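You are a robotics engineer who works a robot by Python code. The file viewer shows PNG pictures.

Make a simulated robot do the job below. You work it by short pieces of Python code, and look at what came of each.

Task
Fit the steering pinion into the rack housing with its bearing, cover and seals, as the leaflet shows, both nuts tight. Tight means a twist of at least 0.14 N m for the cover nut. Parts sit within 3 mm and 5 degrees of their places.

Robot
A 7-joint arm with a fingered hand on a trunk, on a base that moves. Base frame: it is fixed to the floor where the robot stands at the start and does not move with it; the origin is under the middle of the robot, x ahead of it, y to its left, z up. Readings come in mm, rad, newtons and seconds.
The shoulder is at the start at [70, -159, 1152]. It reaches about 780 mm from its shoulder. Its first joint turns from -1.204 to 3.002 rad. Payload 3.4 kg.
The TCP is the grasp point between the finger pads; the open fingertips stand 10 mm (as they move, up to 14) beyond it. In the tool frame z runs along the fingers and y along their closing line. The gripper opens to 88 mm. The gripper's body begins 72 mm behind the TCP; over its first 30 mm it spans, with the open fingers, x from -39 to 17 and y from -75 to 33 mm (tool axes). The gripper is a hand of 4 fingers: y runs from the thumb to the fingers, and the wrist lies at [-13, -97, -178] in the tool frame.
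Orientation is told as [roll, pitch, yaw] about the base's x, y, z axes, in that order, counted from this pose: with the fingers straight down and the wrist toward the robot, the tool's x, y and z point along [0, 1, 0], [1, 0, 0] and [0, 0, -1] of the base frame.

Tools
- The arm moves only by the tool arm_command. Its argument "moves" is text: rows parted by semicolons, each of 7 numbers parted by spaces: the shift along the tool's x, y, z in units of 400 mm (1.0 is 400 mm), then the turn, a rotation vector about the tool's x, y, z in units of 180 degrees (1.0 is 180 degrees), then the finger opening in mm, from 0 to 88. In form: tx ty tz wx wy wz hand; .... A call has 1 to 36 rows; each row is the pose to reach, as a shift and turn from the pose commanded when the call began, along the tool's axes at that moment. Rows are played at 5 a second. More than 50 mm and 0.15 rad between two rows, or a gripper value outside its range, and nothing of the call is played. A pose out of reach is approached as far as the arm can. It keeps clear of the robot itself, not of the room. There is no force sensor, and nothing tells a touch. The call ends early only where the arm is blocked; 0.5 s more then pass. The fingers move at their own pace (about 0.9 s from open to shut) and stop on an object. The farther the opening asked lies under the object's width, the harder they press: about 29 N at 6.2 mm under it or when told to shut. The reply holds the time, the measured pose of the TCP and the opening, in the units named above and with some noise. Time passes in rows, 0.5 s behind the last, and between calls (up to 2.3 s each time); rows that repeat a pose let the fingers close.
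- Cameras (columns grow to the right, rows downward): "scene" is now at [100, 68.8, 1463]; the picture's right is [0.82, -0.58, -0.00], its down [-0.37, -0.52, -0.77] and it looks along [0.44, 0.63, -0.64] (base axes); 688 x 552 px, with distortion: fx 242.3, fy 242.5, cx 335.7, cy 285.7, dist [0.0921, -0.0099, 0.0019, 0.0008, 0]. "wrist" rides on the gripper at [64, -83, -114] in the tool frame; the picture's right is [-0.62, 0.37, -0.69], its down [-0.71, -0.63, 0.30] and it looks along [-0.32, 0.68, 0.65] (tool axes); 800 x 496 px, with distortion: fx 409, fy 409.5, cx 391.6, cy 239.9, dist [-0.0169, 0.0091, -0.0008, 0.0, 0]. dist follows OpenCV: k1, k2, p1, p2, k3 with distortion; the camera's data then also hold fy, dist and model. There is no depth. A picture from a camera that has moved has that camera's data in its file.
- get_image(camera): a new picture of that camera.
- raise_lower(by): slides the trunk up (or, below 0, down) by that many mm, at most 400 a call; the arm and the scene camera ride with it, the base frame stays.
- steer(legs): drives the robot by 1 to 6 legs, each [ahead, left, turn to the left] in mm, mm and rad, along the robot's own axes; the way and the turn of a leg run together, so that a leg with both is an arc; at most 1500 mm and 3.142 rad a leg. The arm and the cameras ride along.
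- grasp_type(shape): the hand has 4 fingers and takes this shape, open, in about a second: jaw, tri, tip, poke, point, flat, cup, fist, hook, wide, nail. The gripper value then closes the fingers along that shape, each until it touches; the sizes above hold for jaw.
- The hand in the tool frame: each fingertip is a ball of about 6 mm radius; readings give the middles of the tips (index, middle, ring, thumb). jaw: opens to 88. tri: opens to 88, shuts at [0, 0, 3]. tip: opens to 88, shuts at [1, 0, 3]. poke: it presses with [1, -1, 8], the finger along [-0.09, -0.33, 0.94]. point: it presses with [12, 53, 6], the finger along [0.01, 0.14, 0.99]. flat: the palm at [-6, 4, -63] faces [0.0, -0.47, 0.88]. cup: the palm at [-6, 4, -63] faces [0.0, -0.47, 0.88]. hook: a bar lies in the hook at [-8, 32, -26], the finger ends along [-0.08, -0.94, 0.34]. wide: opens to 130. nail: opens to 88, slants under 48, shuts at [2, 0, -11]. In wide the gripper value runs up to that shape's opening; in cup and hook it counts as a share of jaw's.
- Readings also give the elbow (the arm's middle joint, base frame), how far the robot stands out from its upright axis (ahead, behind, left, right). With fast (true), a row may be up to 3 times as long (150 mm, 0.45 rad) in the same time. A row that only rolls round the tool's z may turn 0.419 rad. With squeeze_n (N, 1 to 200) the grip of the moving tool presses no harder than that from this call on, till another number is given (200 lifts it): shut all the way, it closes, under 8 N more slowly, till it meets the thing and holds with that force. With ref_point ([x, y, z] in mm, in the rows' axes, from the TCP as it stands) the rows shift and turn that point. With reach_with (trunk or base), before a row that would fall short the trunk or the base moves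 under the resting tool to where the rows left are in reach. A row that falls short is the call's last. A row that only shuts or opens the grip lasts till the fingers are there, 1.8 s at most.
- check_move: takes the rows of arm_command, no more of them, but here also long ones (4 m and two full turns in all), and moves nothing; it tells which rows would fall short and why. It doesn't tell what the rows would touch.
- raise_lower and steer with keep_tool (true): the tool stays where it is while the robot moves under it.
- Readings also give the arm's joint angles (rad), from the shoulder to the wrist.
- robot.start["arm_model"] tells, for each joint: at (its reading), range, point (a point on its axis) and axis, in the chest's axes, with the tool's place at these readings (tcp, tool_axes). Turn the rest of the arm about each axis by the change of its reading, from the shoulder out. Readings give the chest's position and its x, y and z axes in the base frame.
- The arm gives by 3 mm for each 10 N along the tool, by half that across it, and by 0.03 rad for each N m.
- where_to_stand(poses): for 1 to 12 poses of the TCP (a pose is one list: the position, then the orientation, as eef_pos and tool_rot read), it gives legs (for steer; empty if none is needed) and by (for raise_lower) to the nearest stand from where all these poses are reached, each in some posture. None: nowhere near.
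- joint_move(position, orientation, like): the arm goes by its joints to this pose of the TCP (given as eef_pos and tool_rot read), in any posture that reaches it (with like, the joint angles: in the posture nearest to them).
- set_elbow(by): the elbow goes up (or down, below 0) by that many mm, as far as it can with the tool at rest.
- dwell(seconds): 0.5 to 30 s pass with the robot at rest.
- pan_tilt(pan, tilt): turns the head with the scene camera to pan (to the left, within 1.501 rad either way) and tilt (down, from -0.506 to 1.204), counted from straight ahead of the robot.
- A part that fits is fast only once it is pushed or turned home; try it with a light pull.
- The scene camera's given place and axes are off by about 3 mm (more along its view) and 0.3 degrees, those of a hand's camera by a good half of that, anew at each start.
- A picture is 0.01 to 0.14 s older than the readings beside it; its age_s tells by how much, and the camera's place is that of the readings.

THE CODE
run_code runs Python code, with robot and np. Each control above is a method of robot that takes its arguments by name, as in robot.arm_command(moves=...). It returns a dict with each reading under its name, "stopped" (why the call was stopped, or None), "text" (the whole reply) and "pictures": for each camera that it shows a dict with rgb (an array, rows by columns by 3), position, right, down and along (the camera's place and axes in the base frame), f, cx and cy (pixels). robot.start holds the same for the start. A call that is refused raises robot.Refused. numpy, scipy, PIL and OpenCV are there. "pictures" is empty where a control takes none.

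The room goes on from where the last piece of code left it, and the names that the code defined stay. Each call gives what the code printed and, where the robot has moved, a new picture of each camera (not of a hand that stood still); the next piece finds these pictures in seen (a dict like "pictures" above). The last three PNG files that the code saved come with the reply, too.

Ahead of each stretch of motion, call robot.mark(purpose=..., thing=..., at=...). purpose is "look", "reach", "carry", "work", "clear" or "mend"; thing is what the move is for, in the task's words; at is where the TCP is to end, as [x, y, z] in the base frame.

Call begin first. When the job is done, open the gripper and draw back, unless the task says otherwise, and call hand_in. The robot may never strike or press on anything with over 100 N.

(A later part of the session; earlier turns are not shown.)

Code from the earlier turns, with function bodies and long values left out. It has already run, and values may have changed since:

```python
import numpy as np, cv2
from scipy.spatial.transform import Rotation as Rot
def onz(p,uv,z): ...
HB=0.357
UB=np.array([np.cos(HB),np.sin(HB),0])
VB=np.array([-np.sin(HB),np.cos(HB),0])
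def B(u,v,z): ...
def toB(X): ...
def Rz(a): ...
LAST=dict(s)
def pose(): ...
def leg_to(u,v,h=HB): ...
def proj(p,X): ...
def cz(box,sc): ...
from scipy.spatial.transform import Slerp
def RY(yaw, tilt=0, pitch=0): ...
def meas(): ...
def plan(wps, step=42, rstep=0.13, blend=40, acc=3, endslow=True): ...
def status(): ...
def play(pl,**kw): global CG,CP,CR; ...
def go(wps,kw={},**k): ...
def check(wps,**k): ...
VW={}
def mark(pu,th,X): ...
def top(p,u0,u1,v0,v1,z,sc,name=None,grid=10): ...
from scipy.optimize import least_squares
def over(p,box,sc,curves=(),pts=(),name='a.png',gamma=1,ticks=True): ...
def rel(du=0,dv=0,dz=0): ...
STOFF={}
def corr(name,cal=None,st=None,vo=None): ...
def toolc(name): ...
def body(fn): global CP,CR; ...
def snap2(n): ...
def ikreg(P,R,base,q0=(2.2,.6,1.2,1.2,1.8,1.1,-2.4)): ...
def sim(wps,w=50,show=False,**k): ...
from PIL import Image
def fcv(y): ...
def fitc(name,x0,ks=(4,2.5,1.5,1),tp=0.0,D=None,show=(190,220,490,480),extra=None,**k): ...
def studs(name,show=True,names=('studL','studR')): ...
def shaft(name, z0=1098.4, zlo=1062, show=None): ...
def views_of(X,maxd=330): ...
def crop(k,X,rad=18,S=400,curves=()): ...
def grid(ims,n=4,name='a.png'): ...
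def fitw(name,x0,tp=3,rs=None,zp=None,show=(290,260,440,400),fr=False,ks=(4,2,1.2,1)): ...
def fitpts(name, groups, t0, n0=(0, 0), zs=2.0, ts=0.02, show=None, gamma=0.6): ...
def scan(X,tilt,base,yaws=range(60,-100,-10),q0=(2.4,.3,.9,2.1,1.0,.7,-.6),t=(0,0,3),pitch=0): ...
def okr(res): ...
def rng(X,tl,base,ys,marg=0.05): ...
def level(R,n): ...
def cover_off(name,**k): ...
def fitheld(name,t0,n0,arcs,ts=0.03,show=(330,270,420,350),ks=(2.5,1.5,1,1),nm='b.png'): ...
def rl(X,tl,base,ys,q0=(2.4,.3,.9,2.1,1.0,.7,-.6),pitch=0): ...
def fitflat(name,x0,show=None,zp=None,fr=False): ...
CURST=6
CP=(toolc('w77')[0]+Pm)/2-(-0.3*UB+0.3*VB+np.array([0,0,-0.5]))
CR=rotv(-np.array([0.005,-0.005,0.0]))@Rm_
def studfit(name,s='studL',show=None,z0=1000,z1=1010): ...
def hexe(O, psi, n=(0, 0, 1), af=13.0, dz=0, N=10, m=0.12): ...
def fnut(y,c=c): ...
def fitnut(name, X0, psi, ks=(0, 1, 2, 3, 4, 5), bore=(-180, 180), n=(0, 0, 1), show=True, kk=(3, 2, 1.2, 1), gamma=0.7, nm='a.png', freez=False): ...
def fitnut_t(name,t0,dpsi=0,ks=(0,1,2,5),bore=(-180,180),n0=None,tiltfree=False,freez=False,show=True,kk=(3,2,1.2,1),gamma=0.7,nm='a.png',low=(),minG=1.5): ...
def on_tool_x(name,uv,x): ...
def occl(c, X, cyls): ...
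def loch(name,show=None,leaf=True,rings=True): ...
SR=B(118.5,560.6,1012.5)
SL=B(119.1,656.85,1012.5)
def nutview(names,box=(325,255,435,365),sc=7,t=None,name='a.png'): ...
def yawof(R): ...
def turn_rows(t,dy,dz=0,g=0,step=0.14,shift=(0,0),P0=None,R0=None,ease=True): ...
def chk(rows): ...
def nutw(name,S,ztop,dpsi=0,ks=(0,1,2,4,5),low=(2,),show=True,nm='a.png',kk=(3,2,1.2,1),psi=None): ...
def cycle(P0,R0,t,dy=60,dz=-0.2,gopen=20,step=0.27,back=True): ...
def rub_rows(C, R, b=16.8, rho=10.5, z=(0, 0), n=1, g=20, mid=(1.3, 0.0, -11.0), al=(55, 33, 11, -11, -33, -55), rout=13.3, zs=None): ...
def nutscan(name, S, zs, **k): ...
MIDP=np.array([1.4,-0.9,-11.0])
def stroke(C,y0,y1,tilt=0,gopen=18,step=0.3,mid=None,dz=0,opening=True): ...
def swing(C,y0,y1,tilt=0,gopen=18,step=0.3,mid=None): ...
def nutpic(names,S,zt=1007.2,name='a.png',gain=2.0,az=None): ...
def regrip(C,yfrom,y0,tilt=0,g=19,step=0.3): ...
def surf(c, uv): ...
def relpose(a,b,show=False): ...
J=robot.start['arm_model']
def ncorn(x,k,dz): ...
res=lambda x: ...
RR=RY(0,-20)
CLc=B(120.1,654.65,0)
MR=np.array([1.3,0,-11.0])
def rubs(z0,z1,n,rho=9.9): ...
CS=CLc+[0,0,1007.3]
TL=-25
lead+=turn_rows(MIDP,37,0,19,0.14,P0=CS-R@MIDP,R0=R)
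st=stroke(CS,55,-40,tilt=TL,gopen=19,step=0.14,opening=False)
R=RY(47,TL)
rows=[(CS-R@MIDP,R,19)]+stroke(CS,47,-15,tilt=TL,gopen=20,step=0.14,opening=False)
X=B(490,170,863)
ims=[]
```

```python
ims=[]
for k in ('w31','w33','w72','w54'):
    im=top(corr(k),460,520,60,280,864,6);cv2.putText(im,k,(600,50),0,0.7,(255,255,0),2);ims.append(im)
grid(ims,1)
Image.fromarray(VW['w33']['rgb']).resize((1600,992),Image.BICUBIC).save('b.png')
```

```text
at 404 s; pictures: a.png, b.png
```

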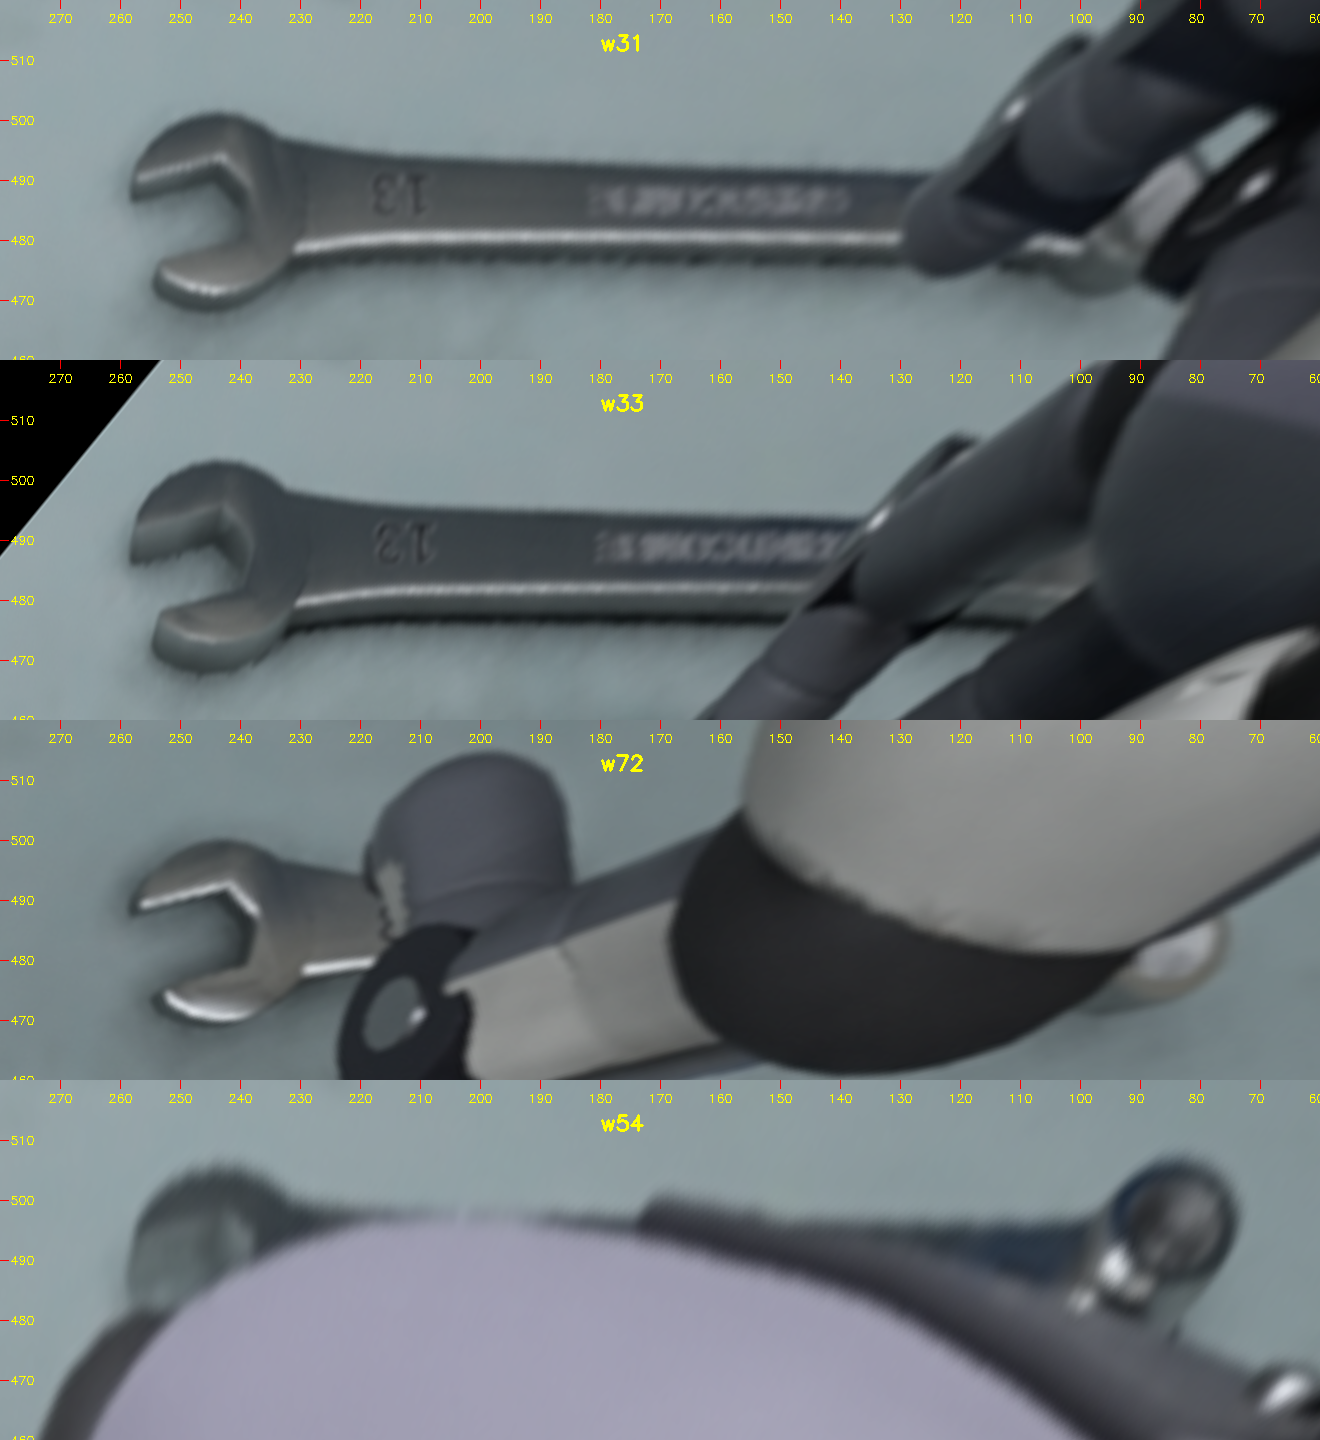

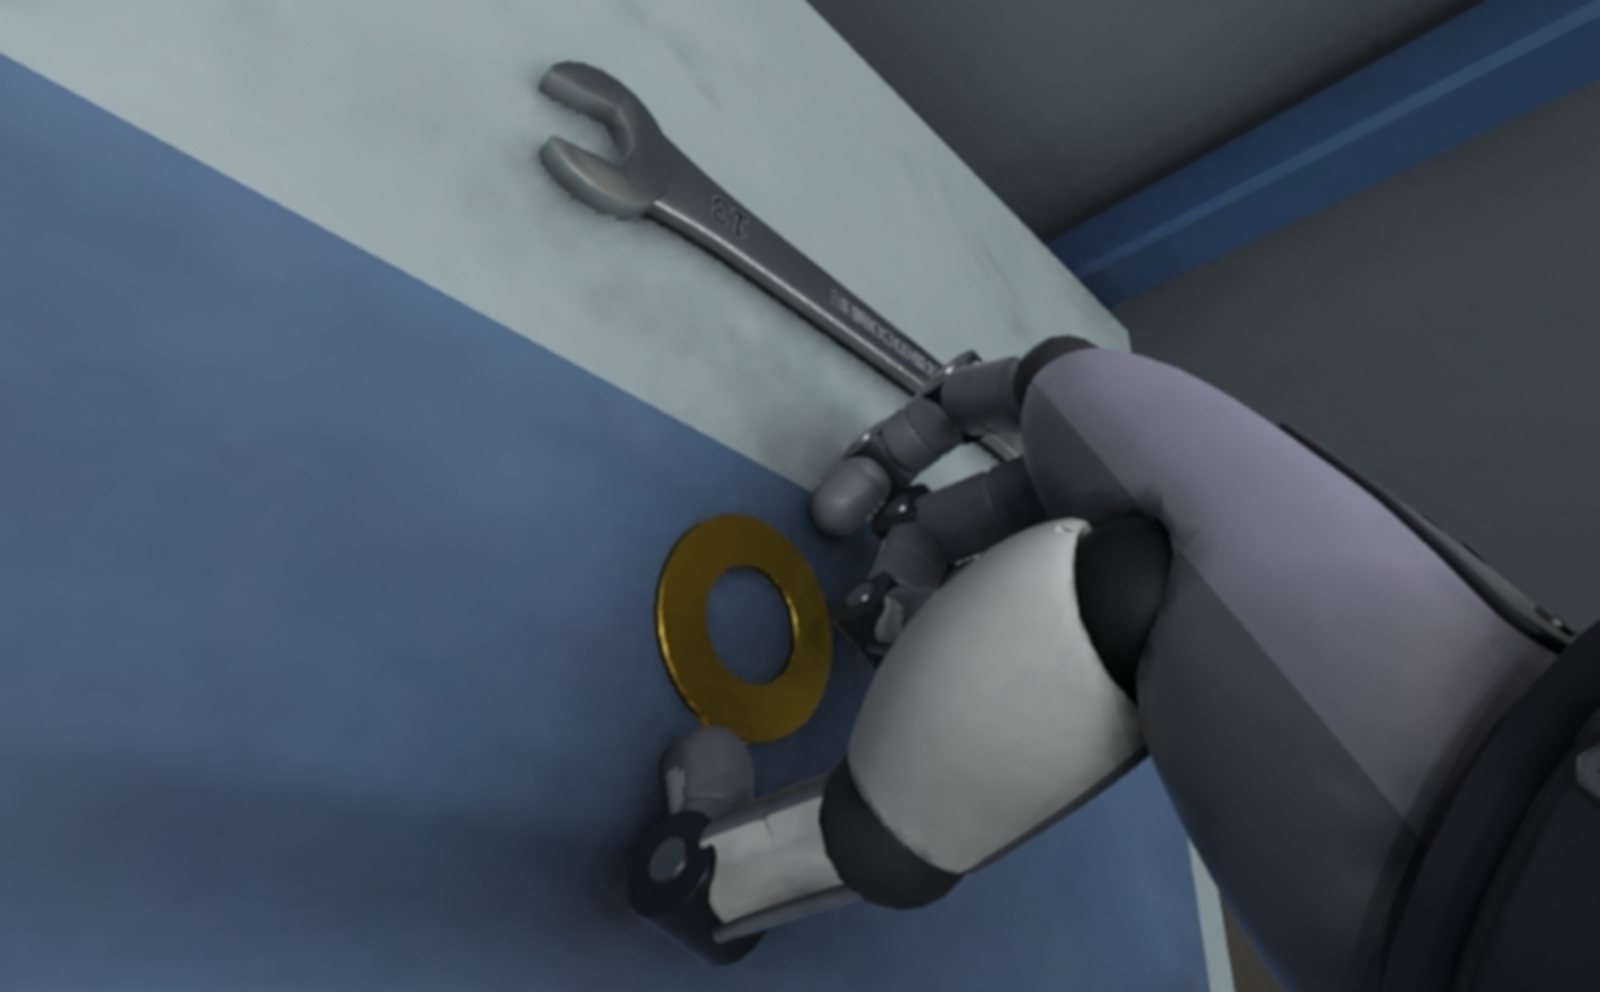

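```python
RNG=np.array(J['range'])
def wpose(S,psi,L=71,z=1003.5):
    R=RY(psi);return np.r_[S[:2],z]-R@np.array([L+2,-1,-8.5]),R
K={'wr':(B(486,173,856),RY(0)),'wr+':(B(486,173,920),RY(0)),
 'R28':wpose(SR,28),'R-10':wpose(SR,-10),'R-31':wpose(SR,-31),'R-70':wpose(SR,-70),
 'L-60':wpose(SL,-60),'L-120':wpose(SL,-120),'L-150':wpose(SL,-150),
 'seal':(B(140,111,856),RY(-20,28)),'boot':(B(320,43,868),RY(-20,28)),'cap':(B(178,434,880),RY(-30,10)),
 'ax':(B(118,609,1008),RY(-10,28)),'axhi':(B(118,609,1110),RY(-10,28)),'captop':(B(118,609,1115),RY(-20,10))}
def marg(q): return np.minimum(q-RNG[:,0],RNG[:,1]-q)
for bs in ((-177,432,0.14),(-180,470,0.0),(-185,490,0.0),(-200,450,0.0),(-180,480,0.1),(-200,470,-0.1)):
    base=np.array([bs[0]+2,bs[1]-2,1157,bs[2]]);s=''
    for n,(P,R) in K.items():
        best=None
        for q0 in ((2.3,.3,1.0,2.1,1.4,1.2,-1.0),(2.2,.6,.3,2.0,1.4,1.2,-.2),(2.0,-0.1,1.2,1.3,2.2,1.6,0)):
            q,e=ikreg(toB(P),Rz(-HB)@R,base,np.array(q0));m=marg(q)
            if best is None or (e*300<1,m.min())>(best[0]<1,best[1]): best=(e*300,m.min(),int(m.argmin())+1)
        s+=' %s:%s'%(n,'%.2f(j%d)'%best[1:] if best[0]<1 else 'X%.0f'%best[0])
    print(bs,s)
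```

```text
(-177, 432, 0.14)  wr:0.72(j2) wr+:0.54(j2) R28:X8 R-10:X1 R-31:0.13(j4) R-70:0.21(j2) L-60:0.01(j2) L-120:X41 L-150:X65 seal:0.06(j1) boot:0.24(j7) cap:0.06(j4) ax:0.13(j4) axhi:0.21(j4) captop:0.42(j2)
(-180, 470, 0.0)  wr:0.51(j2) wr+:0.17(j7) R28:X7 R-10:X13 R-31:0.07(j4) R-70:0.21(j2) L-60:0.01(j2) L-120:X46 L-150:X71 seal:0.04(j1) boot:0.59(j1) cap:0.07(j4) ax:0.07(j4) axhi:0.15(j4) captop:0.44(j2)
(-185, 490, 0.0)  wr:0.54(j2) wr+:0.05(j7) R28:X14 R-10:X27 R-31:0.01(j4) R-70:0.28(j2) L-60:0.06(j2) L-120:X26 L-150:X25 seal:0.03(j1) boot:0.69(j1) cap:0.04(j4) ax:0.02(j4) axhi:0.10(j4) captop:0.38(j4)
(-200, 450, 0.0)  wr:0.44(j2) wr+:0.15(j7) R28:0.08(j4) R-10:0.06(j4) R-31:0.17(j4) R-70:0.18(j2) L-60:X5 L-120:X64 L-150:X91 seal:0.04(j1) boot:0.70(j1) cap:0.17(j4) ax:0.18(j4) axhi:0.26(j4) captop:0.39(j2)
(-180, 480, 0.1)  wr:0.71(j2) wr+:0.58(j2) R28:X31 R-10:X36 R-31:X5 R-70:0.31(j4) L-60:0.10(j2) L-120:X6 L-150:0.00(j2) seal:0.04(j1) boot:0.02(j1) cap:X3 ax:X4 axhi:0.07(j4) captop:0.36(j4)
(-200, 470, -0.1)  wr:X7 wr+:X1 R28:0.10(j4) R-10:0.05(j4) R-31:0.15(j4) R-70:0.16(j2) L-60:X12 L-120:X75 L-150:X124 seal:0.02(j1) boot:0.91(j1) cap:0.19(j4) ax:0.17(j4) axhi:0.24(j4) captop:0.38(j2)
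at 404 s; pictures: none, as the robot has not moved
```

```python
def evalst(bs,names,z=1157):
    base=np.array([bs[0]+2,bs[1]-2,z,bs[2]]);s=''
    for n in names:
        P,R=K[n];best=None
        for q0 in ((2.3,.3,1.0,2.1,1.4,1.2,-1.0),(2.2,.6,.3,2.0,1.4,1.2,-.2),(2.0,-0.1,1.2,1.3,2.2,1.6,0)):
            q,e=ikreg(toB(P),Rz(-HB)@R,base,np.array(q0));m=marg(q)
            if best is None or (e*300<1,m.min())>(best[0]<1,best[1]): best=(e*300,m.min(),int(m.argmin())+1)
        s+=' %s:%s'%(n,'%.2f(j%d)'%best[1:] if best[0]<1 else 'X%.0f'%best[0])
    print(bs,z,s)
for bs in ((-263,543,0),(-263,600,0),(-263,543,0.2),(-230,560,0.1),(-230,500,0.25),(-200,450,0.3),(-200,420,0.4),(-263,580,0.1)):
    evalst(bs,['wr','R28','R-10','R-31','R-70','L-60','L-120','L-150','seal','boot','cap','ax'])
c=corr('w128');uv0=proj(c,SL-[0,0,6])[0].round().astype(int);f=cz((uv0[0]-42,uv0[1]-42),9)
cs=[f(1113-756,203),f(1050-756,382),f(1070-756,545)]
def r_(x):
    E=hexe(np.r_[SL[:2],1006.4]+x[1]*c['right']+x[2]*c['down'],x[0],N=2,m=0);return np.r_[proj(c,E[1][0])[0]-cs[0],proj(c,E[1][1])[0]-cs[1],0.3*(proj(c,E[2][1])[0]-cs[2])]
o=least_squares(r_,[15,0,0]);print(o.x,o.fun)
```

```text
(-263, 543, 0) 1157  wr:X73 R28:0.16(j4) R-10:X2 R-31:0.03(j4) R-70:0.31(j4) L-60:0.28(j2) L-120:0.06(j2) L-150:0.06(j2) seal:0.01(j1) boot:0.39(j4) cap:0.23(j4) ax:0.06(j4)
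(-263, 600, 0) 1157  wr:X113 R28:0.13(j4) R-10:X24 R-31:X23 R-70:0.14(j4) L-60:0.35(j4) L-120:0.24(j2) L-150:0.22(j2) seal:0.00(j1) boot:X32 cap:0.21(j4) ax:X14
(-263, 543, 0.2) 1157  wr:X35 R28:0.03(j4) R-10:X37 R-31:X25 R-70:0.18(j4) L-60:0.43(j4) L-120:0.26(j6) L-150:0.26(j5) seal:0.02(j1) boot:0.56(j4) cap:0.11(j4) ax:X19
(-230, 560, 0.1) 1157  wr:X23 R28:X12 R-10:X58 R-31:X43 R-70:0.11(j4) L-60:0.36(j4) L-120:0.22(j2) L-150:0.24(j2) seal:0.02(j1) boot:0.65(j4) cap:0.04(j4) ax:X41
(-230, 500, 0.25) 1157  wr:0.58(j4) R28:X21 R-10:X46 R-31:X22 R-70:0.23(j4) L-60:0.35(j2) L-120:0.20(j2) L-150:0.22(j2) seal:0.04(j1) boot:0.00(j1) cap:0.02(j4) ax:X20
(-200, 450, 0.3) 1157  wr:0.94(j2) R28:X32 R-10:X31 R-31:0.01(j4) R-70:0.34(j4) L-60:0.21(j2) L-120:0.07(j2) L-150:0.11(j2) seal:0.06(j1) boot:0.06(j7) cap:X4 ax:0.01(j4)
(-200, 420, 0.4) 1157  wr:0.90(j1) R28:X29 R-10:X20 R-31:0.06(j4) R-70:0.40(j4) L-60:0.23(j2) L-120:0.09(j2) L-150:0.12(j2) seal:0.07(j1) boot:0.10(j7) cap:X1 ax:0.06(j4)
(-263, 580, 0.1) 1157  wr:X56 R28:0.08(j1) R-10:X35 R-31:X30 R-70:0.13(j4) L-60:0.36(j4) L-120:0.28(j6) L-150:0.28(j5) seal:0.01(j1) boot:X16 cap:0.15(j4) ax:X23
[29.31  0.24 -0.4 ] [-0.29  0.37  0.11 -0.36  0.58  0.01]
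at 404 s; pictures: none, as the robot has not moved
```

```python
K.update({'R-91':wpose(SR,-91),'R-91b':wpose(SR,-91,95),'R-125':wpose(SR,-125),'L-106':wpose(SL,-106),'L-106b':wpose(SL,-106,95),'L-150':wpose(SL,-150)})
for y_ in (-40,-60,-80):
    K['seal%d'%y_]=(B(140,111,856),RY(y_,28));K['boot%d'%y_]=(B(320,43,868),RY(y_,28));K['ax%d'%y_]=(B(118,609,1008),RY(y_,28));K['axhi%d'%y_]=(B(118,609,1110),RY(y_,28));K['cap%d'%y_]=(B(178,434,880),RY(y_,10))
for bs in ((-230,500,0.25),(-235,480,0.25),(-220,480,0.2),(-240,470,0.3),(-210,500,0.18)):
    evalst(bs,['wr','wr+','R-91','R-91b','R-125','L-106','L-106b','L-150'])
    evalst(bs,[a+str(y_) for a in ('seal','boot','ax','axhi','cap') for y_ in (-40,-60,-80)])
```

```text
(-230, 500, 0.25) 1157  wr:0.58(j4) wr+:0.73(j4) R-91:0.42(j4) R-91b:0.37(j4) R-125:0.38(j5) L-106:0.21(j2) L-106b:0.17(j2) L-150:0.22(j2)
(-230, 500, 0.25) 1157  seal-40:0.05(j1) seal-60:0.08(j1) seal-80:0.13(j1) boot-40:0.43(j1) boot-60:0.53(j1) boot-80:0.29(j1) ax-40:0.11(j4) ax-60:0.29(j4) ax-80:0.33(j6) axhi-40:0.18(j4) axhi-60:0.36(j4) axhi-80:0.30(j6) cap-40:0.05(j4) cap-60:0.16(j4) cap-80:0.30(j4)
(-235, 480, 0.25) 1157  wr:0.61(j4) wr+:X6 R-91:0.42(j6) R-91b:0.42(j2) R-125:0.37(j5) L-106:0.15(j2) L-106b:0.11(j2) L-150:0.14(j2)
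(-235, 480, 0.25) 1157  seal-40:0.06(j1) seal-60:0.09(j1) seal-80:0.13(j4) boot-40:0.44(j1) boot-60:0.51(j1) boot-80:0.34(j1) ax-40:0.19(j4) ax-60:0.37(j4) ax-80:0.29(j2) axhi-40:0.26(j4) axhi-60:0.37(j6) axhi-80:0.28(j6) cap-40:0.10(j4) cap-60:0.22(j4) cap-80:0.36(j4)
(-220, 480, 0.2) 1157  wr:0.74(j4) wr+:0.00(j7) R-91:0.38(j2) R-91b:0.37(j2) R-125:0.36(j5) L-106:0.09(j2) L-106b:0.05(j2) L-150:0.08(j2)
(-220, 480, 0.2) 1157  seal-40:0.06(j1) seal-60:0.10(j1) seal-80:0.10(j4) boot-40:0.47(j1) boot-60:0.57(j1) boot-80:0.38(j1) ax-40:0.19(j4) ax-60:0.32(j2) ax-80:0.23(j2) axhi-40:0.27(j4) axhi-60:0.37(j6) axhi-80:0.27(j6) cap-40:0.09(j4) cap-60:0.21(j4) cap-80:0.35(j4)
(-240, 470, 0.3) 1157  wr:0.66(j4) wr+:X3 R-91:0.42(j6) R-91b:0.43(j6) R-125:0.37(j5) L-106:0.18(j2) L-106b:0.14(j2) L-150:0.17(j2)
(-240, 470, 0.3) 1157  seal-40:0.06(j1) seal-60:0.10(j1) seal-80:0.12(j4) boot-40:0.49(j1) boot-60:0.53(j2) boot-80:0.27(j1) ax-40:0.20(j4) ax-60:0.39(j4) ax-80:0.31(j6) axhi-40:0.27(j4) axhi-60:0.36(j6) axhi-80:0.27(j6) cap-40:0.11(j4) cap-60:0.22(j4) cap-80:0.36(j4)
(-210, 500, 0.18) 1157  wr:0.74(j4) wr+:0.72(j2) R-91:0.41(j2) R-91b:0.38(j4) R-125:0.36(j5) L-106:0.12(j2) L-106b:0.09(j2) L-150:0.14(j2)
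(-210, 500, 0.18) 1157  seal-40:0.05(j1) seal-60:0.09(j1) seal-80:0.13(j4) boot-40:0.46(j1) boot-60:0.50(j1) boot-80:0.36(j1) ax-40:0.12(j4) ax-60:0.30(j4) ax-80:0.26(j2) axhi-40:0.19(j4) axhi-60:0.37(j4) axhi-80:0.28(j6) cap-40:0.03(j4) cap-60:0.15(j4) cap-80:0.28(j4)
at 404 s; pictures: none, as the robot has not moved
```

```python
ST=(-230,495,0.25);x0,y0,h0=pose();dh=HB+ST[2]-h0
WH=B(486,174,915);RW=RY(0)
Pp=np.array([x0,y0,0])+Rz(-dh)@(WH-B(ST[0],ST[1],0));Rp=Rz(-dh)@RW;print(toB(Pp),yawof(Rp))
wp=[(rel(0,1,12),None,24),(rel(2,14,60),RY(-15,-18),24),(B(135,655,1130),RY(-18,-8),24),(B(185,520,1125),RY(-25,0),24),(B(270,260,1010),RY(-22,0),24),(Pp,Rp,24)]
k=dict(step=[10,35,42,46,46,46],blend=[5,20,30,80,80]);sim(wp,w=24,**k);check(wp,**k);print(leg_to(ST[0],ST[1],HB+ST[2]))
```

```text
[353.74  58.5  915.  ] -14.03746598070517
min clear arm(leaf,obj) hand(leaf,obj) armz [204  87  96  16 179] ikerr 10 q [ 1.48  1.06  1.45  0.88  1.57  0.74 -3.  ]
21 rows: would fall short: row 21 (row 21: joint 7 at its end (1 is at the shoulder); short by 8.0 mm and 0.0 rad; another posture of the arm reaches the last pose; with reach_with the robot looks for a place from which the rows are in reach)
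fingertips at the last pose, as now bent (base frame): [[827.0, 249.0, 927.0], [821.0, 234.0, 967.0], [821.0, 220.0, 972.0], [815.0, 240.0, 930.0]]
[26.638267462523416, -52.52447142296189, 0.245]
at 404 s; pictures: scene, wrist
```

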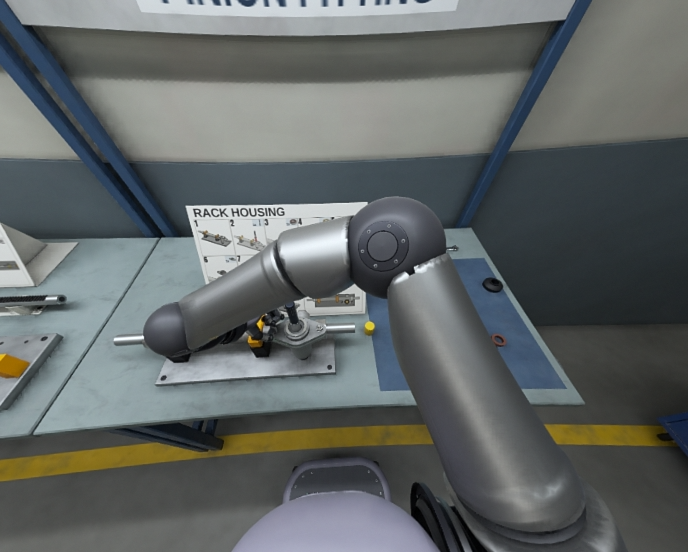

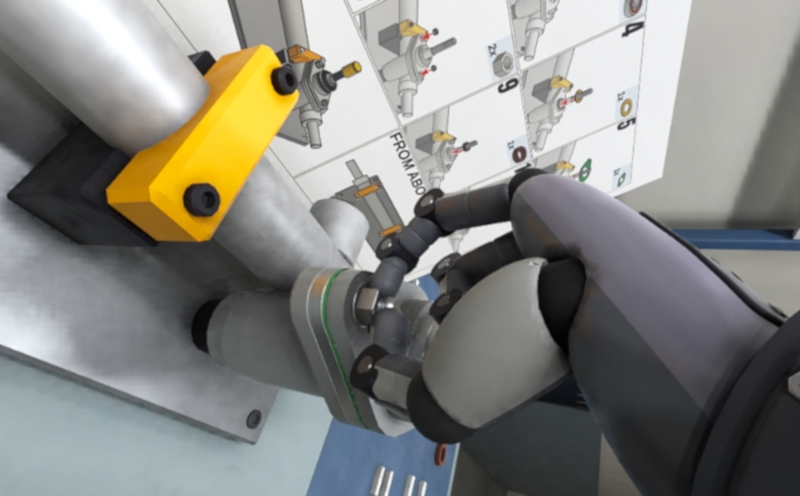

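```python
def follow(q,poses,base,P0,R0):
    # joint-space continuation through poses (world), returns worst error and margins
    out=[]
    for P,R in poses:
        n=int(max(np.linalg.norm(P-P0)/40,Rot.from_matrix(R@R0.T).magnitude()/0.14,1))+1;sl=Slerp([0,1],Rot.from_matrix([R0,R]));w=0;mm=9;jj=0
        for s in np.linspace(0,1,n+1)[1:]:
            q,e=ikreg(toB(P0+(P-P0)*s),Rz(-HB)@sl(s).as_matrix(),base,q);w=max(w,e*300);m=marg(q)
            if m.min()<mm: mm=m.min();jj=int(m.argmin())+1
        out.append('X%.0f'%w if w>1 else '%.2f(j%d)'%(mm,jj));P0,R0=P,R
    return q,out
def trial(bs,z=1157):
    base=np.array([bs[0]+2,bs[1]-2,z,bs[2]]);q=np.array([2.2,.5,1.1,1.9,1.5,1.2,-1.4]);P0,R0=B(200,450,1100),RY(-25)
    q,e=ikreg(toB(P0),Rz(-HB)@R0,base,q)
    ps=[(B(380,230,960),RY(-15)),(B(486,174,905),RY(0)),K['wr'],(B(480,174,905),RY(0)),(B(180,340,1020),RY(-60)),K['R-91b'],K['R-91'],K['R-125'],K['L-106b'],K['L-106'],K['L-150'],(B(40,560,1020),RY(-110)),(B(180,340,1020),RY(-60)),(B(486,174,905),RY(0))]
    q,o=follow(q,ps,base,P0,R0);print(bs,z,' '.join(o))
for bs in ((-230,495,0.25),(-230,460,0.3),(-230,440,0.4),(-220,420,0.45),(-200,450,0.35),(-240,420,0.5)):
    for z in (1157,1217,1100): trial(bs,z)
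```

```text
(-230, 495, 0.25) 1157 0.21(j4) X10 X14 X10 0.00(j6) 0.00(j6) 0.00(j6) 0.00(j6) 0.00(j6) 0.00(j6) 0.00(j6) 0.00(j6) 0.00(j6) X10
(-230, 495, 0.25) 1217 0.15(j4) X15 X32 X17 0.07(j4) 0.05(j6) 0.06(j6) 0.06(j6) 0.06(j6) 0.06(j6) 0.06(j6) 0.06(j6) 0.04(j6) X15
(-230, 495, 0.25) 1100 0.32(j4) X9 X10 X8 0.00(j6) 0.00(j6) 0.00(j6) 0.00(j6) 0.00(j6) 0.00(j6) 0.00(j6) 0.00(j6) 0.00(j6) X9
(-230, 460, 0.3) 1157 0.24(j4) 0.05(j7) 0.02(j7) 0.04(j7) X4 0.00(j1) 0.00(j5) 0.00(j5) 0.00(j2) 0.00(j2) 0.00(j2) 0.01(j5) 0.00(j1) 0.03(j7)
(-230, 460, 0.3) 1217 0.17(j4) 0.01(j7) X7 0.00(j7) 0.00(j6) 0.00(j6) 0.00(j6) 0.00(j6) 0.00(j6) 0.00(j6) 0.00(j6) 0.00(j6) 0.00(j6) 0.00(j3)
(-230, 460, 0.3) 1100 0.33(j4) 0.06(j7) 0.05(j7) 0.07(j7) 0.00(j1) 0.00(j5) 0.00(j5) 0.00(j5) 0.00(j2) 0.00(j2) 0.00(j5) 0.00(j5) 0.00(j1) 0.00(j1)
(-230, 440, 0.4) 1157 0.21(j4) 0.15(j7) 0.11(j7) 0.15(j7) 0.06(j1) 0.07(j4) 0.20(j5) 0.09(j5) 0.03(j2) 0.03(j2) 0.04(j5) 0.03(j5) 0.00(j1) 0.02(j1)
(-230, 440, 0.4) 1217 0.15(j4) 0.10(j7) 0.03(j7) 0.07(j7) 0.00(j2) 0.00(j2) 0.00(j2) 0.00(j5) 0.00(j2) 0.00(j2) 0.00(j2) 0.00(j5) 0.00(j2) 0.00(j2)
(-230, 440, 0.4) 1100 0.28(j6) 0.16(j7) 0.16(j7) 0.18(j7) 0.10(j6) 0.12(j4) 0.28(j6) 0.20(j5) 0.14(j2) 0.15(j2) 0.12(j5) 0.13(j5) 0.12(j6) 0.13(j6)
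(-220, 420, 0.45) 1157 0.18(j4) 0.33(j7) 0.33(j7) 0.35(j7) 0.03(j4) 0.05(j4) 0.42(j2) 0.23(j5) 0.10(j2) 0.11(j2) 0.13(j2) 0.14(j5) 0.03(j4) 0.06(j4)
(-220, 420, 0.45) 1217 0.12(j4) 0.32(j7) 0.23(j7) 0.31(j7) 0.02(j4) 0.04(j4) 0.40(j2) 0.38(j5) 0.11(j2) 0.12(j2) 0.14(j2) 0.24(j2) 0.02(j4) 0.07(j4)
(-220, 420, 0.45) 1100 0.24(j6) 0.29(j7) 0.31(j7) 0.31(j7) 0.05(j6) 0.06(j6) 0.12(j6) 0.12(j6) 0.08(j6) 0.07(j6) 0.08(j6) 0.14(j6) 0.04(j6) 0.04(j6)
(-200, 450, 0.35) 1157 0.12(j4) 0.28(j7) 0.27(j7) 0.30(j7) X7 X4 0.36(j2) 0.20(j5) 0.06(j2) 0.07(j2) 0.08(j2) 0.10(j5) X7 0.01(j4)
(-200, 450, 0.35) 1217 0.06(j4) 0.26(j7) 0.18(j7) 0.25(j7) X10 X6 0.32(j2) 0.34(j2) 0.07(j2) 0.08(j2) 0.09(j2) 0.18(j2) X10 0.01(j4)
(-200, 450, 0.35) 1100 0.22(j4) 0.25(j7) 0.26(j7) 0.27(j7) 0.04(j4) 0.05(j4) 0.21(j6) 0.22(j6) 0.12(j2) 0.14(j2) 0.15(j6) 0.18(j5) 0.04(j4) 0.07(j4)
(-240, 420, 0.5) 1157 0.22(j4) 0.20(j7) 0.15(j7) 0.20(j7) 0.00(j1) X7 0.00(j5) 0.00(j5) 0.00(j5) 0.00(j5) 0.00(j5) 0.00(j5) 0.00(j1) X131
(-240, 420, 0.5) 1217 0.15(j4) 0.14(j7) 0.05(j7) 0.10(j7) 0.00(j2) 0.00(j2) 0.00(j5) 0.00(j5) 0.00(j2) 0.00(j2) 0.00(j5) 0.00(j5) 0.00(j2) 0.00(j2)
(-240, 420, 0.5) 1100 0.22(j6) 0.20(j7) 0.20(j7) 0.22(j7) 0.02(j6) 0.03(j6) 0.04(j6) 0.04(j6) 0.03(j6) 0.03(j6) 0.03(j6) 0.04(j6) 0.02(j6) 0.02(j6)
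at 404 s; pictures: none, as the robot has not moved
```

```python
c=corr('s128')
for uv in ((440,437),(436,428),(215,448),(520,407)): print(uv,[toB(onz(c,uv,z)).round(0).tolist() for z in (0,300,600)])
for uv in ((336,460),(290,475),(383,472)): print('base',uv,[toB(onz(c,uv,z)).round(0).tolist() for z in (150,300)])
def trialW(bs,z=1157):
    x0,y0,h0=pose();dh=HB+bs[2]-h0;Pp=np.array([x0,y0,0])+Rz(-dh)@(WH-B(bs[0],bs[1],0));Rp=Rz(-dh)@RW
    wp=[(rel(0,1,12),None,24),(rel(2,14,60),RY(-15,-18),24),(B(135,655,1130),RY(-18,-8),24),(B(185,520,1125),RY(-20,0),24),(B(300,330,1010),RY(-15,0),24),(Pp,Rp,24)]
    print(bs,toB(Pp),round(yawof(Rp)));sim(wp,w=24,**k);return wp
for bs in ((-205,390,0.1),(-205,400,0.2),(-195,410,0.2),(-190,400,0.1),(-200,420,0.25)): wp=trialW(bs)
Image.fromarray(VW['s128']['rgb'][360:552,80:620]).resize((1620,576),Image.BICUBIC).save('a.png')
```

```text
(440, 437) [[39.0, 16.0, 0.0], [4.0, 123.0, 300.0], [-32.0, 230.0, 600.0]]
(436, 428) [[76.0, 23.0, 0.0], [33.0, 129.0, 300.0], [-10.0, 235.0, 600.0]]
(215, 448) [[53.0, 1122.0, 0.0], [15.0, 1002.0, 300.0], [-24.0, 882.0, 600.0]]
(520, 407) [[164.0, -438.0, -0.0], [103.0, -238.0, 300.0], [42.0, -37.0, 600.0]]
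base (336, 460) [[-43.0, 538.0, 150.0], [-53.0, 538.0, 300.0]]
base (290, 475) [[-79.0, 730.0, 150.0], [-85.0, 708.0, 300.0]]
base (383, 472) [[-89.0, 345.0, 150.0], [-94.0, 367.0, 300.0]]
(-205, 390, 0.1) [404.38 263.02 915.  ] -5
min clear arm(leaf,obj) hand(leaf,obj) armz [126  87  61  16 180] ikerr 0 q [ 1.79  0.73  0.91  1.11  1.6   0.61 -2.55]
(-205, 400, 0.2) [371.09 187.98 915.  ] -11
min clear arm(leaf,obj) hand(leaf,obj) armz [155  87  58  16 180] ikerr 0 q [ 1.86  0.91  0.84  1.2   1.57  0.6  -2.55]
(-195, 410, 0.2) [359.35 180.11 915.  ] -11
min clear arm(leaf,obj) hand(leaf,obj) armz [159  87  58  16 180] ikerr 0 q [ 1.89  0.95  0.81  1.25  1.54  0.59 -2.53]
(-190, 400, 0.1) [388.5  254.48 915.  ] -5
min clear arm(leaf,obj) hand(leaf,obj) armz [136  87  58  16 180] ikerr 0 q [ 1.83  0.8   0.87  1.21  1.55  0.6  -2.5 ]
(-200, 420, 0.25) [342.83 138.54 915.  ] -14
min clear arm(leaf,obj) hand(leaf,obj) armz [163  87  59  16 180] ikerr 0 q [ 1.91  1.03  0.79  1.24  1.57  0.59 -2.59]
at 404 s; pictures: a.png
```

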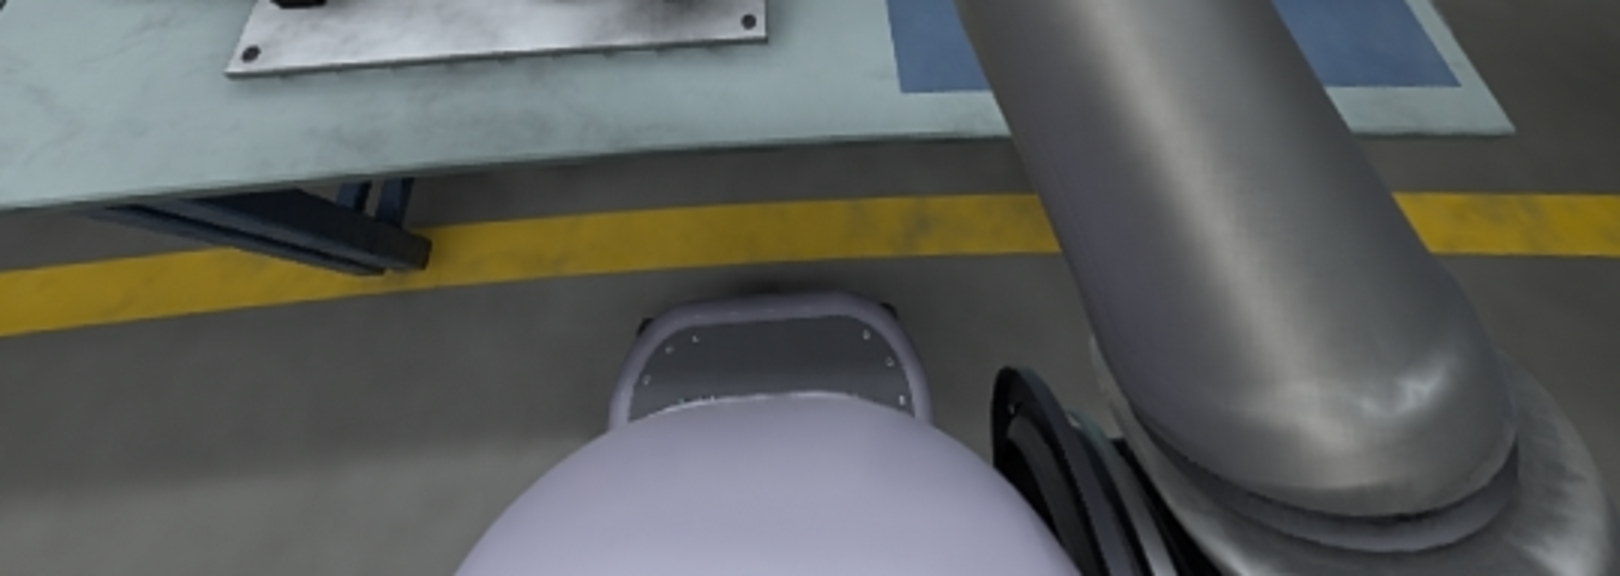

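```python
WST=(-200,420,0.22);wp=trialW(WST);wp[4]=(B(285,320,1015),RY(-15,0),24);check(wp,**k)
pl=plan(wp,**k);pl=[(p,R,24) for p,R,g in pl]
mark('reach','wrench',B(486,174,856))
r=play(pl)
if not r.get('stopped'):
    body(lambda:robot.steer(legs=[leg_to(WST[0],WST[1],HB+WST[2])]));CURST+=1;STOFF[CURST]=np.zeros(3);snap2('129');print(toB(toolc('w129')[0]),toB(CP))
```

```text
(-200, 420, 0.22) [354.7 156.9 915. ] -12
min clear arm(leaf,obj) hand(leaf,obj) armz [160  87  60  16 180] ikerr 0 q [ 1.88  0.98  0.81  1.22  1.59  0.59 -2.6 ]
20 rows: every row is in reach
fingertips at the last pose, as now bent (base frame): [[793.0, 342.0, 927.0], [788.0, 327.0, 967.0], [788.0, 313.0, 972.0], [781.0, 332.0, 930.0]]
t 409.3 tcp [355.95 158.82 917.5 ] meas-cmd [1.24 1.93 2.5 ] rot [0.0013, -0.0089, -0.005] w 24.3 q [1.866, 1.004, 0.881, 1.241, 1.506, 0.623, -2.557] chest z 1156.2
t 411.0 tcp [485.61 173.11 916.3 ] meas-cmd [-4.99  3.78  2.3 ] rot [0.0038, -0.0103, -0.007] w 24.3 q [1.866, 1.002, 0.881, 1.241, 1.506, 0.625, -2.555] chest z 1155.8
base [-195.89  413.96    0.  ] 0.579
[486.04 172.39 915.96] [490.6  169.33 914.  ]
at 411 s; pictures: scene, wrist
```

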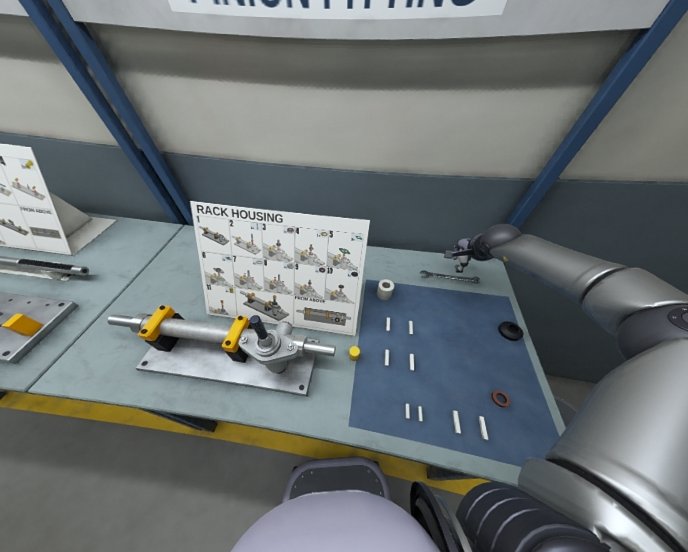

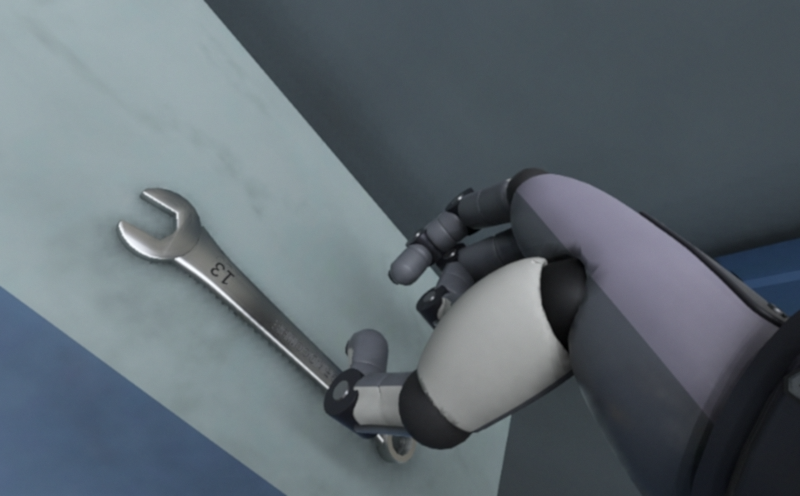

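```python
CP=(toolc('w129')[0]+meas()[0])/2-(0.8*UB+2.0*VB+np.array([0,0,2.0]));status()
im=top(corr('w129'),460,515,70,270,865,7,name='a.png')
_=over(corr('w129'),(105,175,255,305),9,name='b.png')
_=over(corr('w129'),(360,410,430,475),12,name='c.png')
```

```text
t 411.0 tcp [485.61 173.11 916.3 ] meas-cmd [0.59 2.36 2.17] rot [0.0038, -0.0103, -0.007] w 24.3 q [1.866, 1.002, 0.881, 1.241, 1.506, 0.625, -2.555] chest z 1155.8
at 411 s; pictures: a.png, b.png, c.png
```

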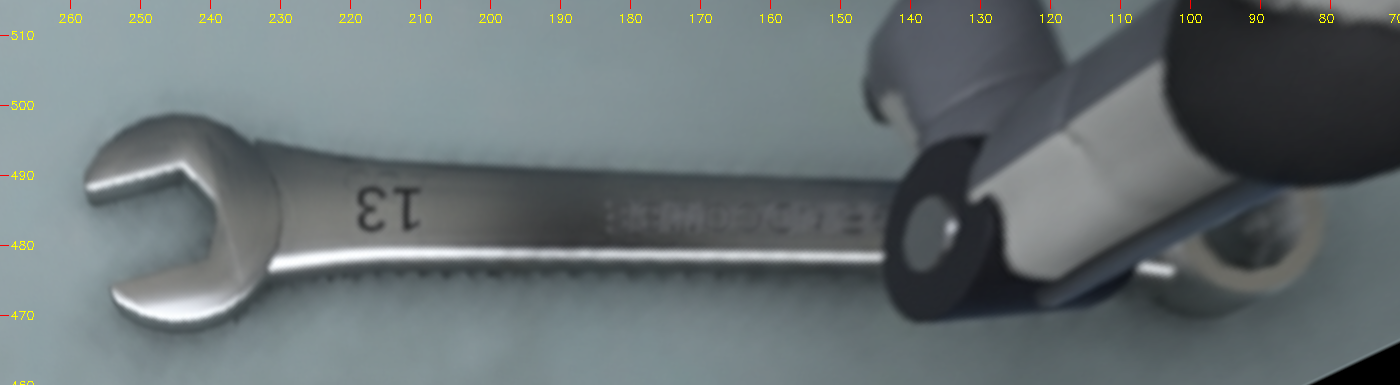

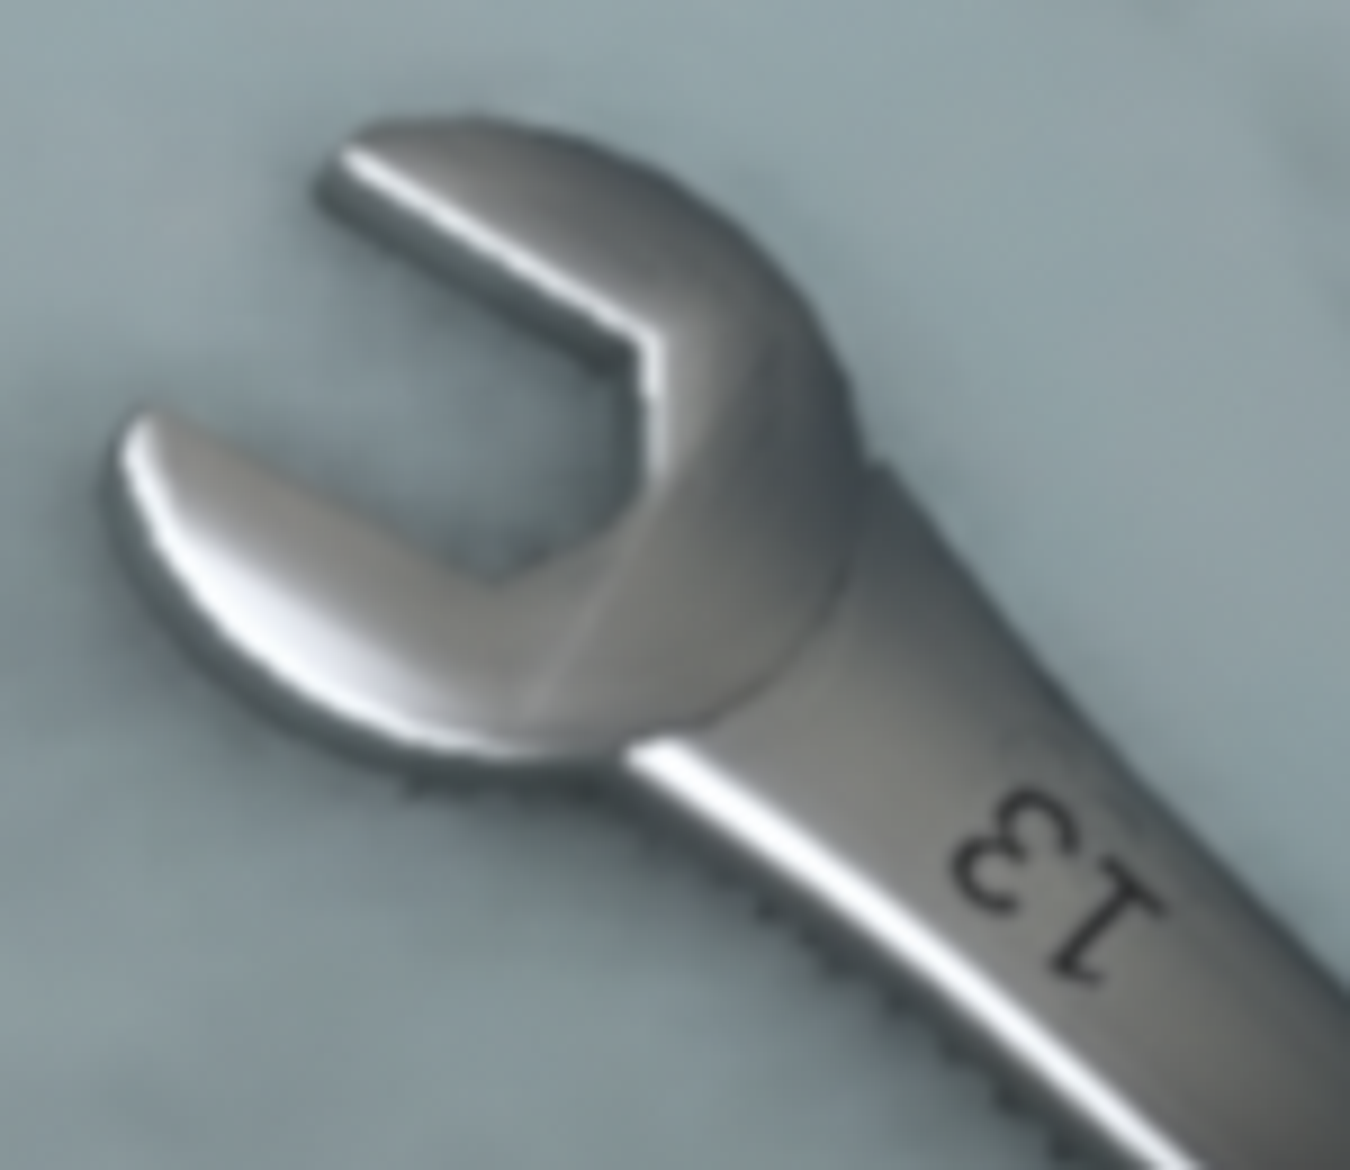

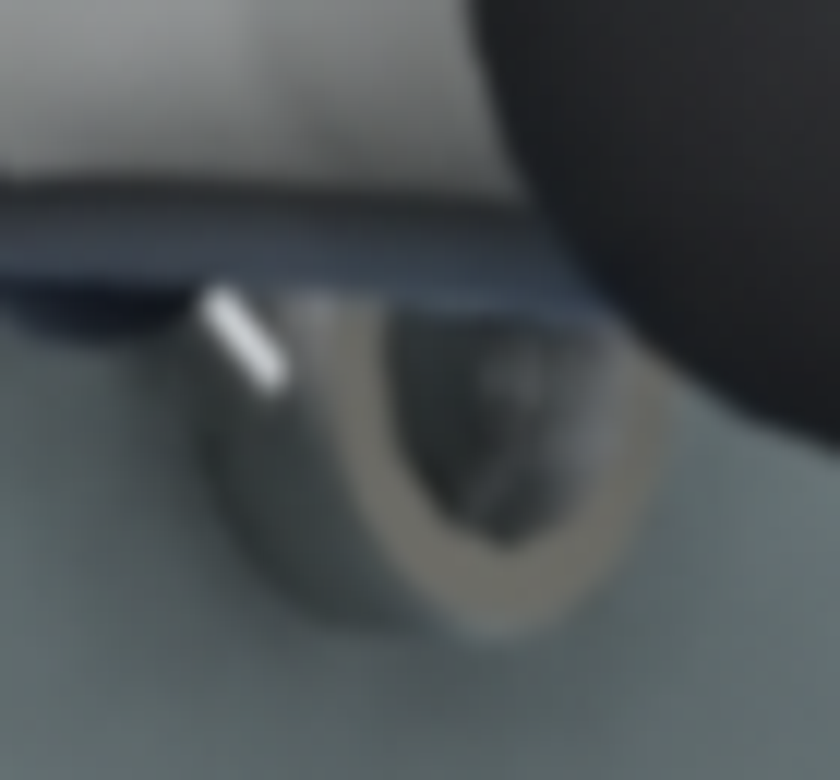

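```python
for k_ in ('w73','w74','w75','w76'): print(k_,toB(toolc(k_)[0]),toB(np.array(VW[k_]['rd']['eef_pos'])),toB(VW[k_]['CP']),VW[k_]['rd']['fingertips'][0],VW[k_]['rd']['fingertips'][3])
c=corr('w129');f=cz((105,175),9)
pts={'nearTip':((160,408),865),'nearIn':((495,585),865),'thr1':((615,535),865),'thr2':((645,490),865),'farInTop':((642,352),865),'farTipTop':((338,162),865),'farTipBot':((315,200),860.3),'farInBot':((600,375),860.3),
 'o1':((365,125),865),'o2':((470,117),865),'o3':((660,168),865),'o4':((800,295),865),'o5':((865,455),865),'o6':((120,450),865),'o7':((215,620),865),'o8':((400,742),865),'sh1':((885,462),865),'sh2':((1345,990),865)}
W={n:toB(onz(c,f(*uv),z)) for n,(uv,z) in pts.items()}
for n in W: print(n,W[n])
a=W['nearTip'][:2]-W['nearIn'][:2];a/=np.linalg.norm(a);nn=np.array([a[1],-a[0]]);print('jaw az',np.degrees(np.arctan2(a[1],a[0])))
for n in W: print(n,round((W[n][:2]-W['nearIn'][:2])@a,1),round((W[n][:2]-W['nearIn'][:2])@nn,2),end=' | ')
```

```text
w73 [552.04 280.31 881.37] [552.76 279.88 881.7 ] [551.31 277.86 880.3 ] [2.7, 19.3, -10.5] [1.9, -18.8, -11.2]
w74 [552.13 278.41 855.46] [552.81 279.43 855.8 ] [551.43 277.6  854.48] [2.7, 19.3, -10.5] [1.9, -18.8, -11.2]
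w75 [552.41 278.2  856.06] [552.75 279.56 855.3 ] [551.43 277.6  853.68] [3.1, 9.6, -10.4] [1.3, -13.6, -11.3]
w76 [553.28 280.09 877.17] [551.78 279.82 877.5 ] [551.43 277.6  875.68] [3.3, 9.1, -11.5] [2.1, -14.3, -12.3]
nearTip [474.44 253.89 865.  ]
nearIn [478.23 240.36 865.  ]
thr1 [483.56 238.73 865.  ]
thr2 [486.06 239.34 865.  ]
farInTop [490.85 243.85 865.  ]
farTipTop [487.7  257.54 865.  ]
farTipBot [488.09 257.44 860.3 ]
farInBot [491.13 244.44 860.3 ]
o1 [489.82 258.12 865.  ]
o2 [493.52 255.91 865.  ]
o3 [498.17 249.45 865.  ]
o4 [498.39 241.41 865.  ]
o5 [494.68 234.25 865.  ]
o6 [472.04 253.52 865.  ]
o7 [469.32 246.26 865.  ]
o8 [470.47 238.08 865.  ]
sh1 [495.12 233.43 865.  ]
sh2 [491.33 201.08 865.  ]
jaw az 105.68511484047798
nearTip 14.1 0.0 | nearIn 0.0 0.0 | thr1 -3.0 4.68 | thr2 -3.1 7.26 | farInTop -0.1 13.09 | farTipTop 14.0 13.75 | farTipBot 13.8 14.1 | farInBot 0.4 13.52 | o1 14.0 15.95 | o2 10.8 18.92 | o3 3.4 21.65 | o4 -4.4 19.68 | o5 -10.3 14.18 | o6 14.3 -2.4 | o7 8.1 -6.99 | o8 -0.1 -8.1 | sh1 -11.2 14.39 | sh2 -41.4 1.99 |
at 411 s; pictures: none, as the robot has not moved
```

```python
P,R=toolc('w129');dR=R@CR.T;o=0.8*UB+2.0*VB+np.array([0,0,1.6]);o=(P-CP+o)/2;o[:2]=(P-CP)[:2]
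Rt=RY(-1.2);MW=np.array([2.0,-0.8,-11.0]);GW=B(484.0,175.0,867.0)-Rt@MW-o;RWc=dR.T@Rt;print(toB(GW),toB(CP))
wp=[(GW+[0,0,25],RWc,24),(GW+[0,0,4.5],RWc,24)];check(wp,step=[22,10],blend=8);go(wp,step=[22,10],blend=8)
snap2('130');print(LAST['fingertips'],toB(toolc('w130')[0]))
ims=[top(corr(k_),460,515,140,270,865,10) for k_ in ('w129','w130')];grid(ims,1)
```

```text
[483.74 171.34 854.29] [485.03 170.75 914.13]
6 rows: every row is in reach
fingertips at the last pose, as now bent (base frame): [[922.0, 402.0, 872.0], [905.0, 386.0, 902.0], [907.0, 372.0, 909.0], [887.0, 389.0, 873.0]]
t 412.7 tcp [485.66 174.37 860.8 ] meas-cmd [1.92 3.03 2.01] rot [0.005, -0.013, -0.0049] w 24.3 q [1.737, 0.942, 0.857, 1.168, 1.489, 0.506, -2.487] chest z 1157.0
[[2.5, 17.6, -10.2], [-7.4, -2.9, -39.7], [-20.8, -6.5, -47.5], [1.4, -19.3, -11.3]] [484.58 174.79 860.54]
at 413 s; pictures: scene, wrist, a.png
```

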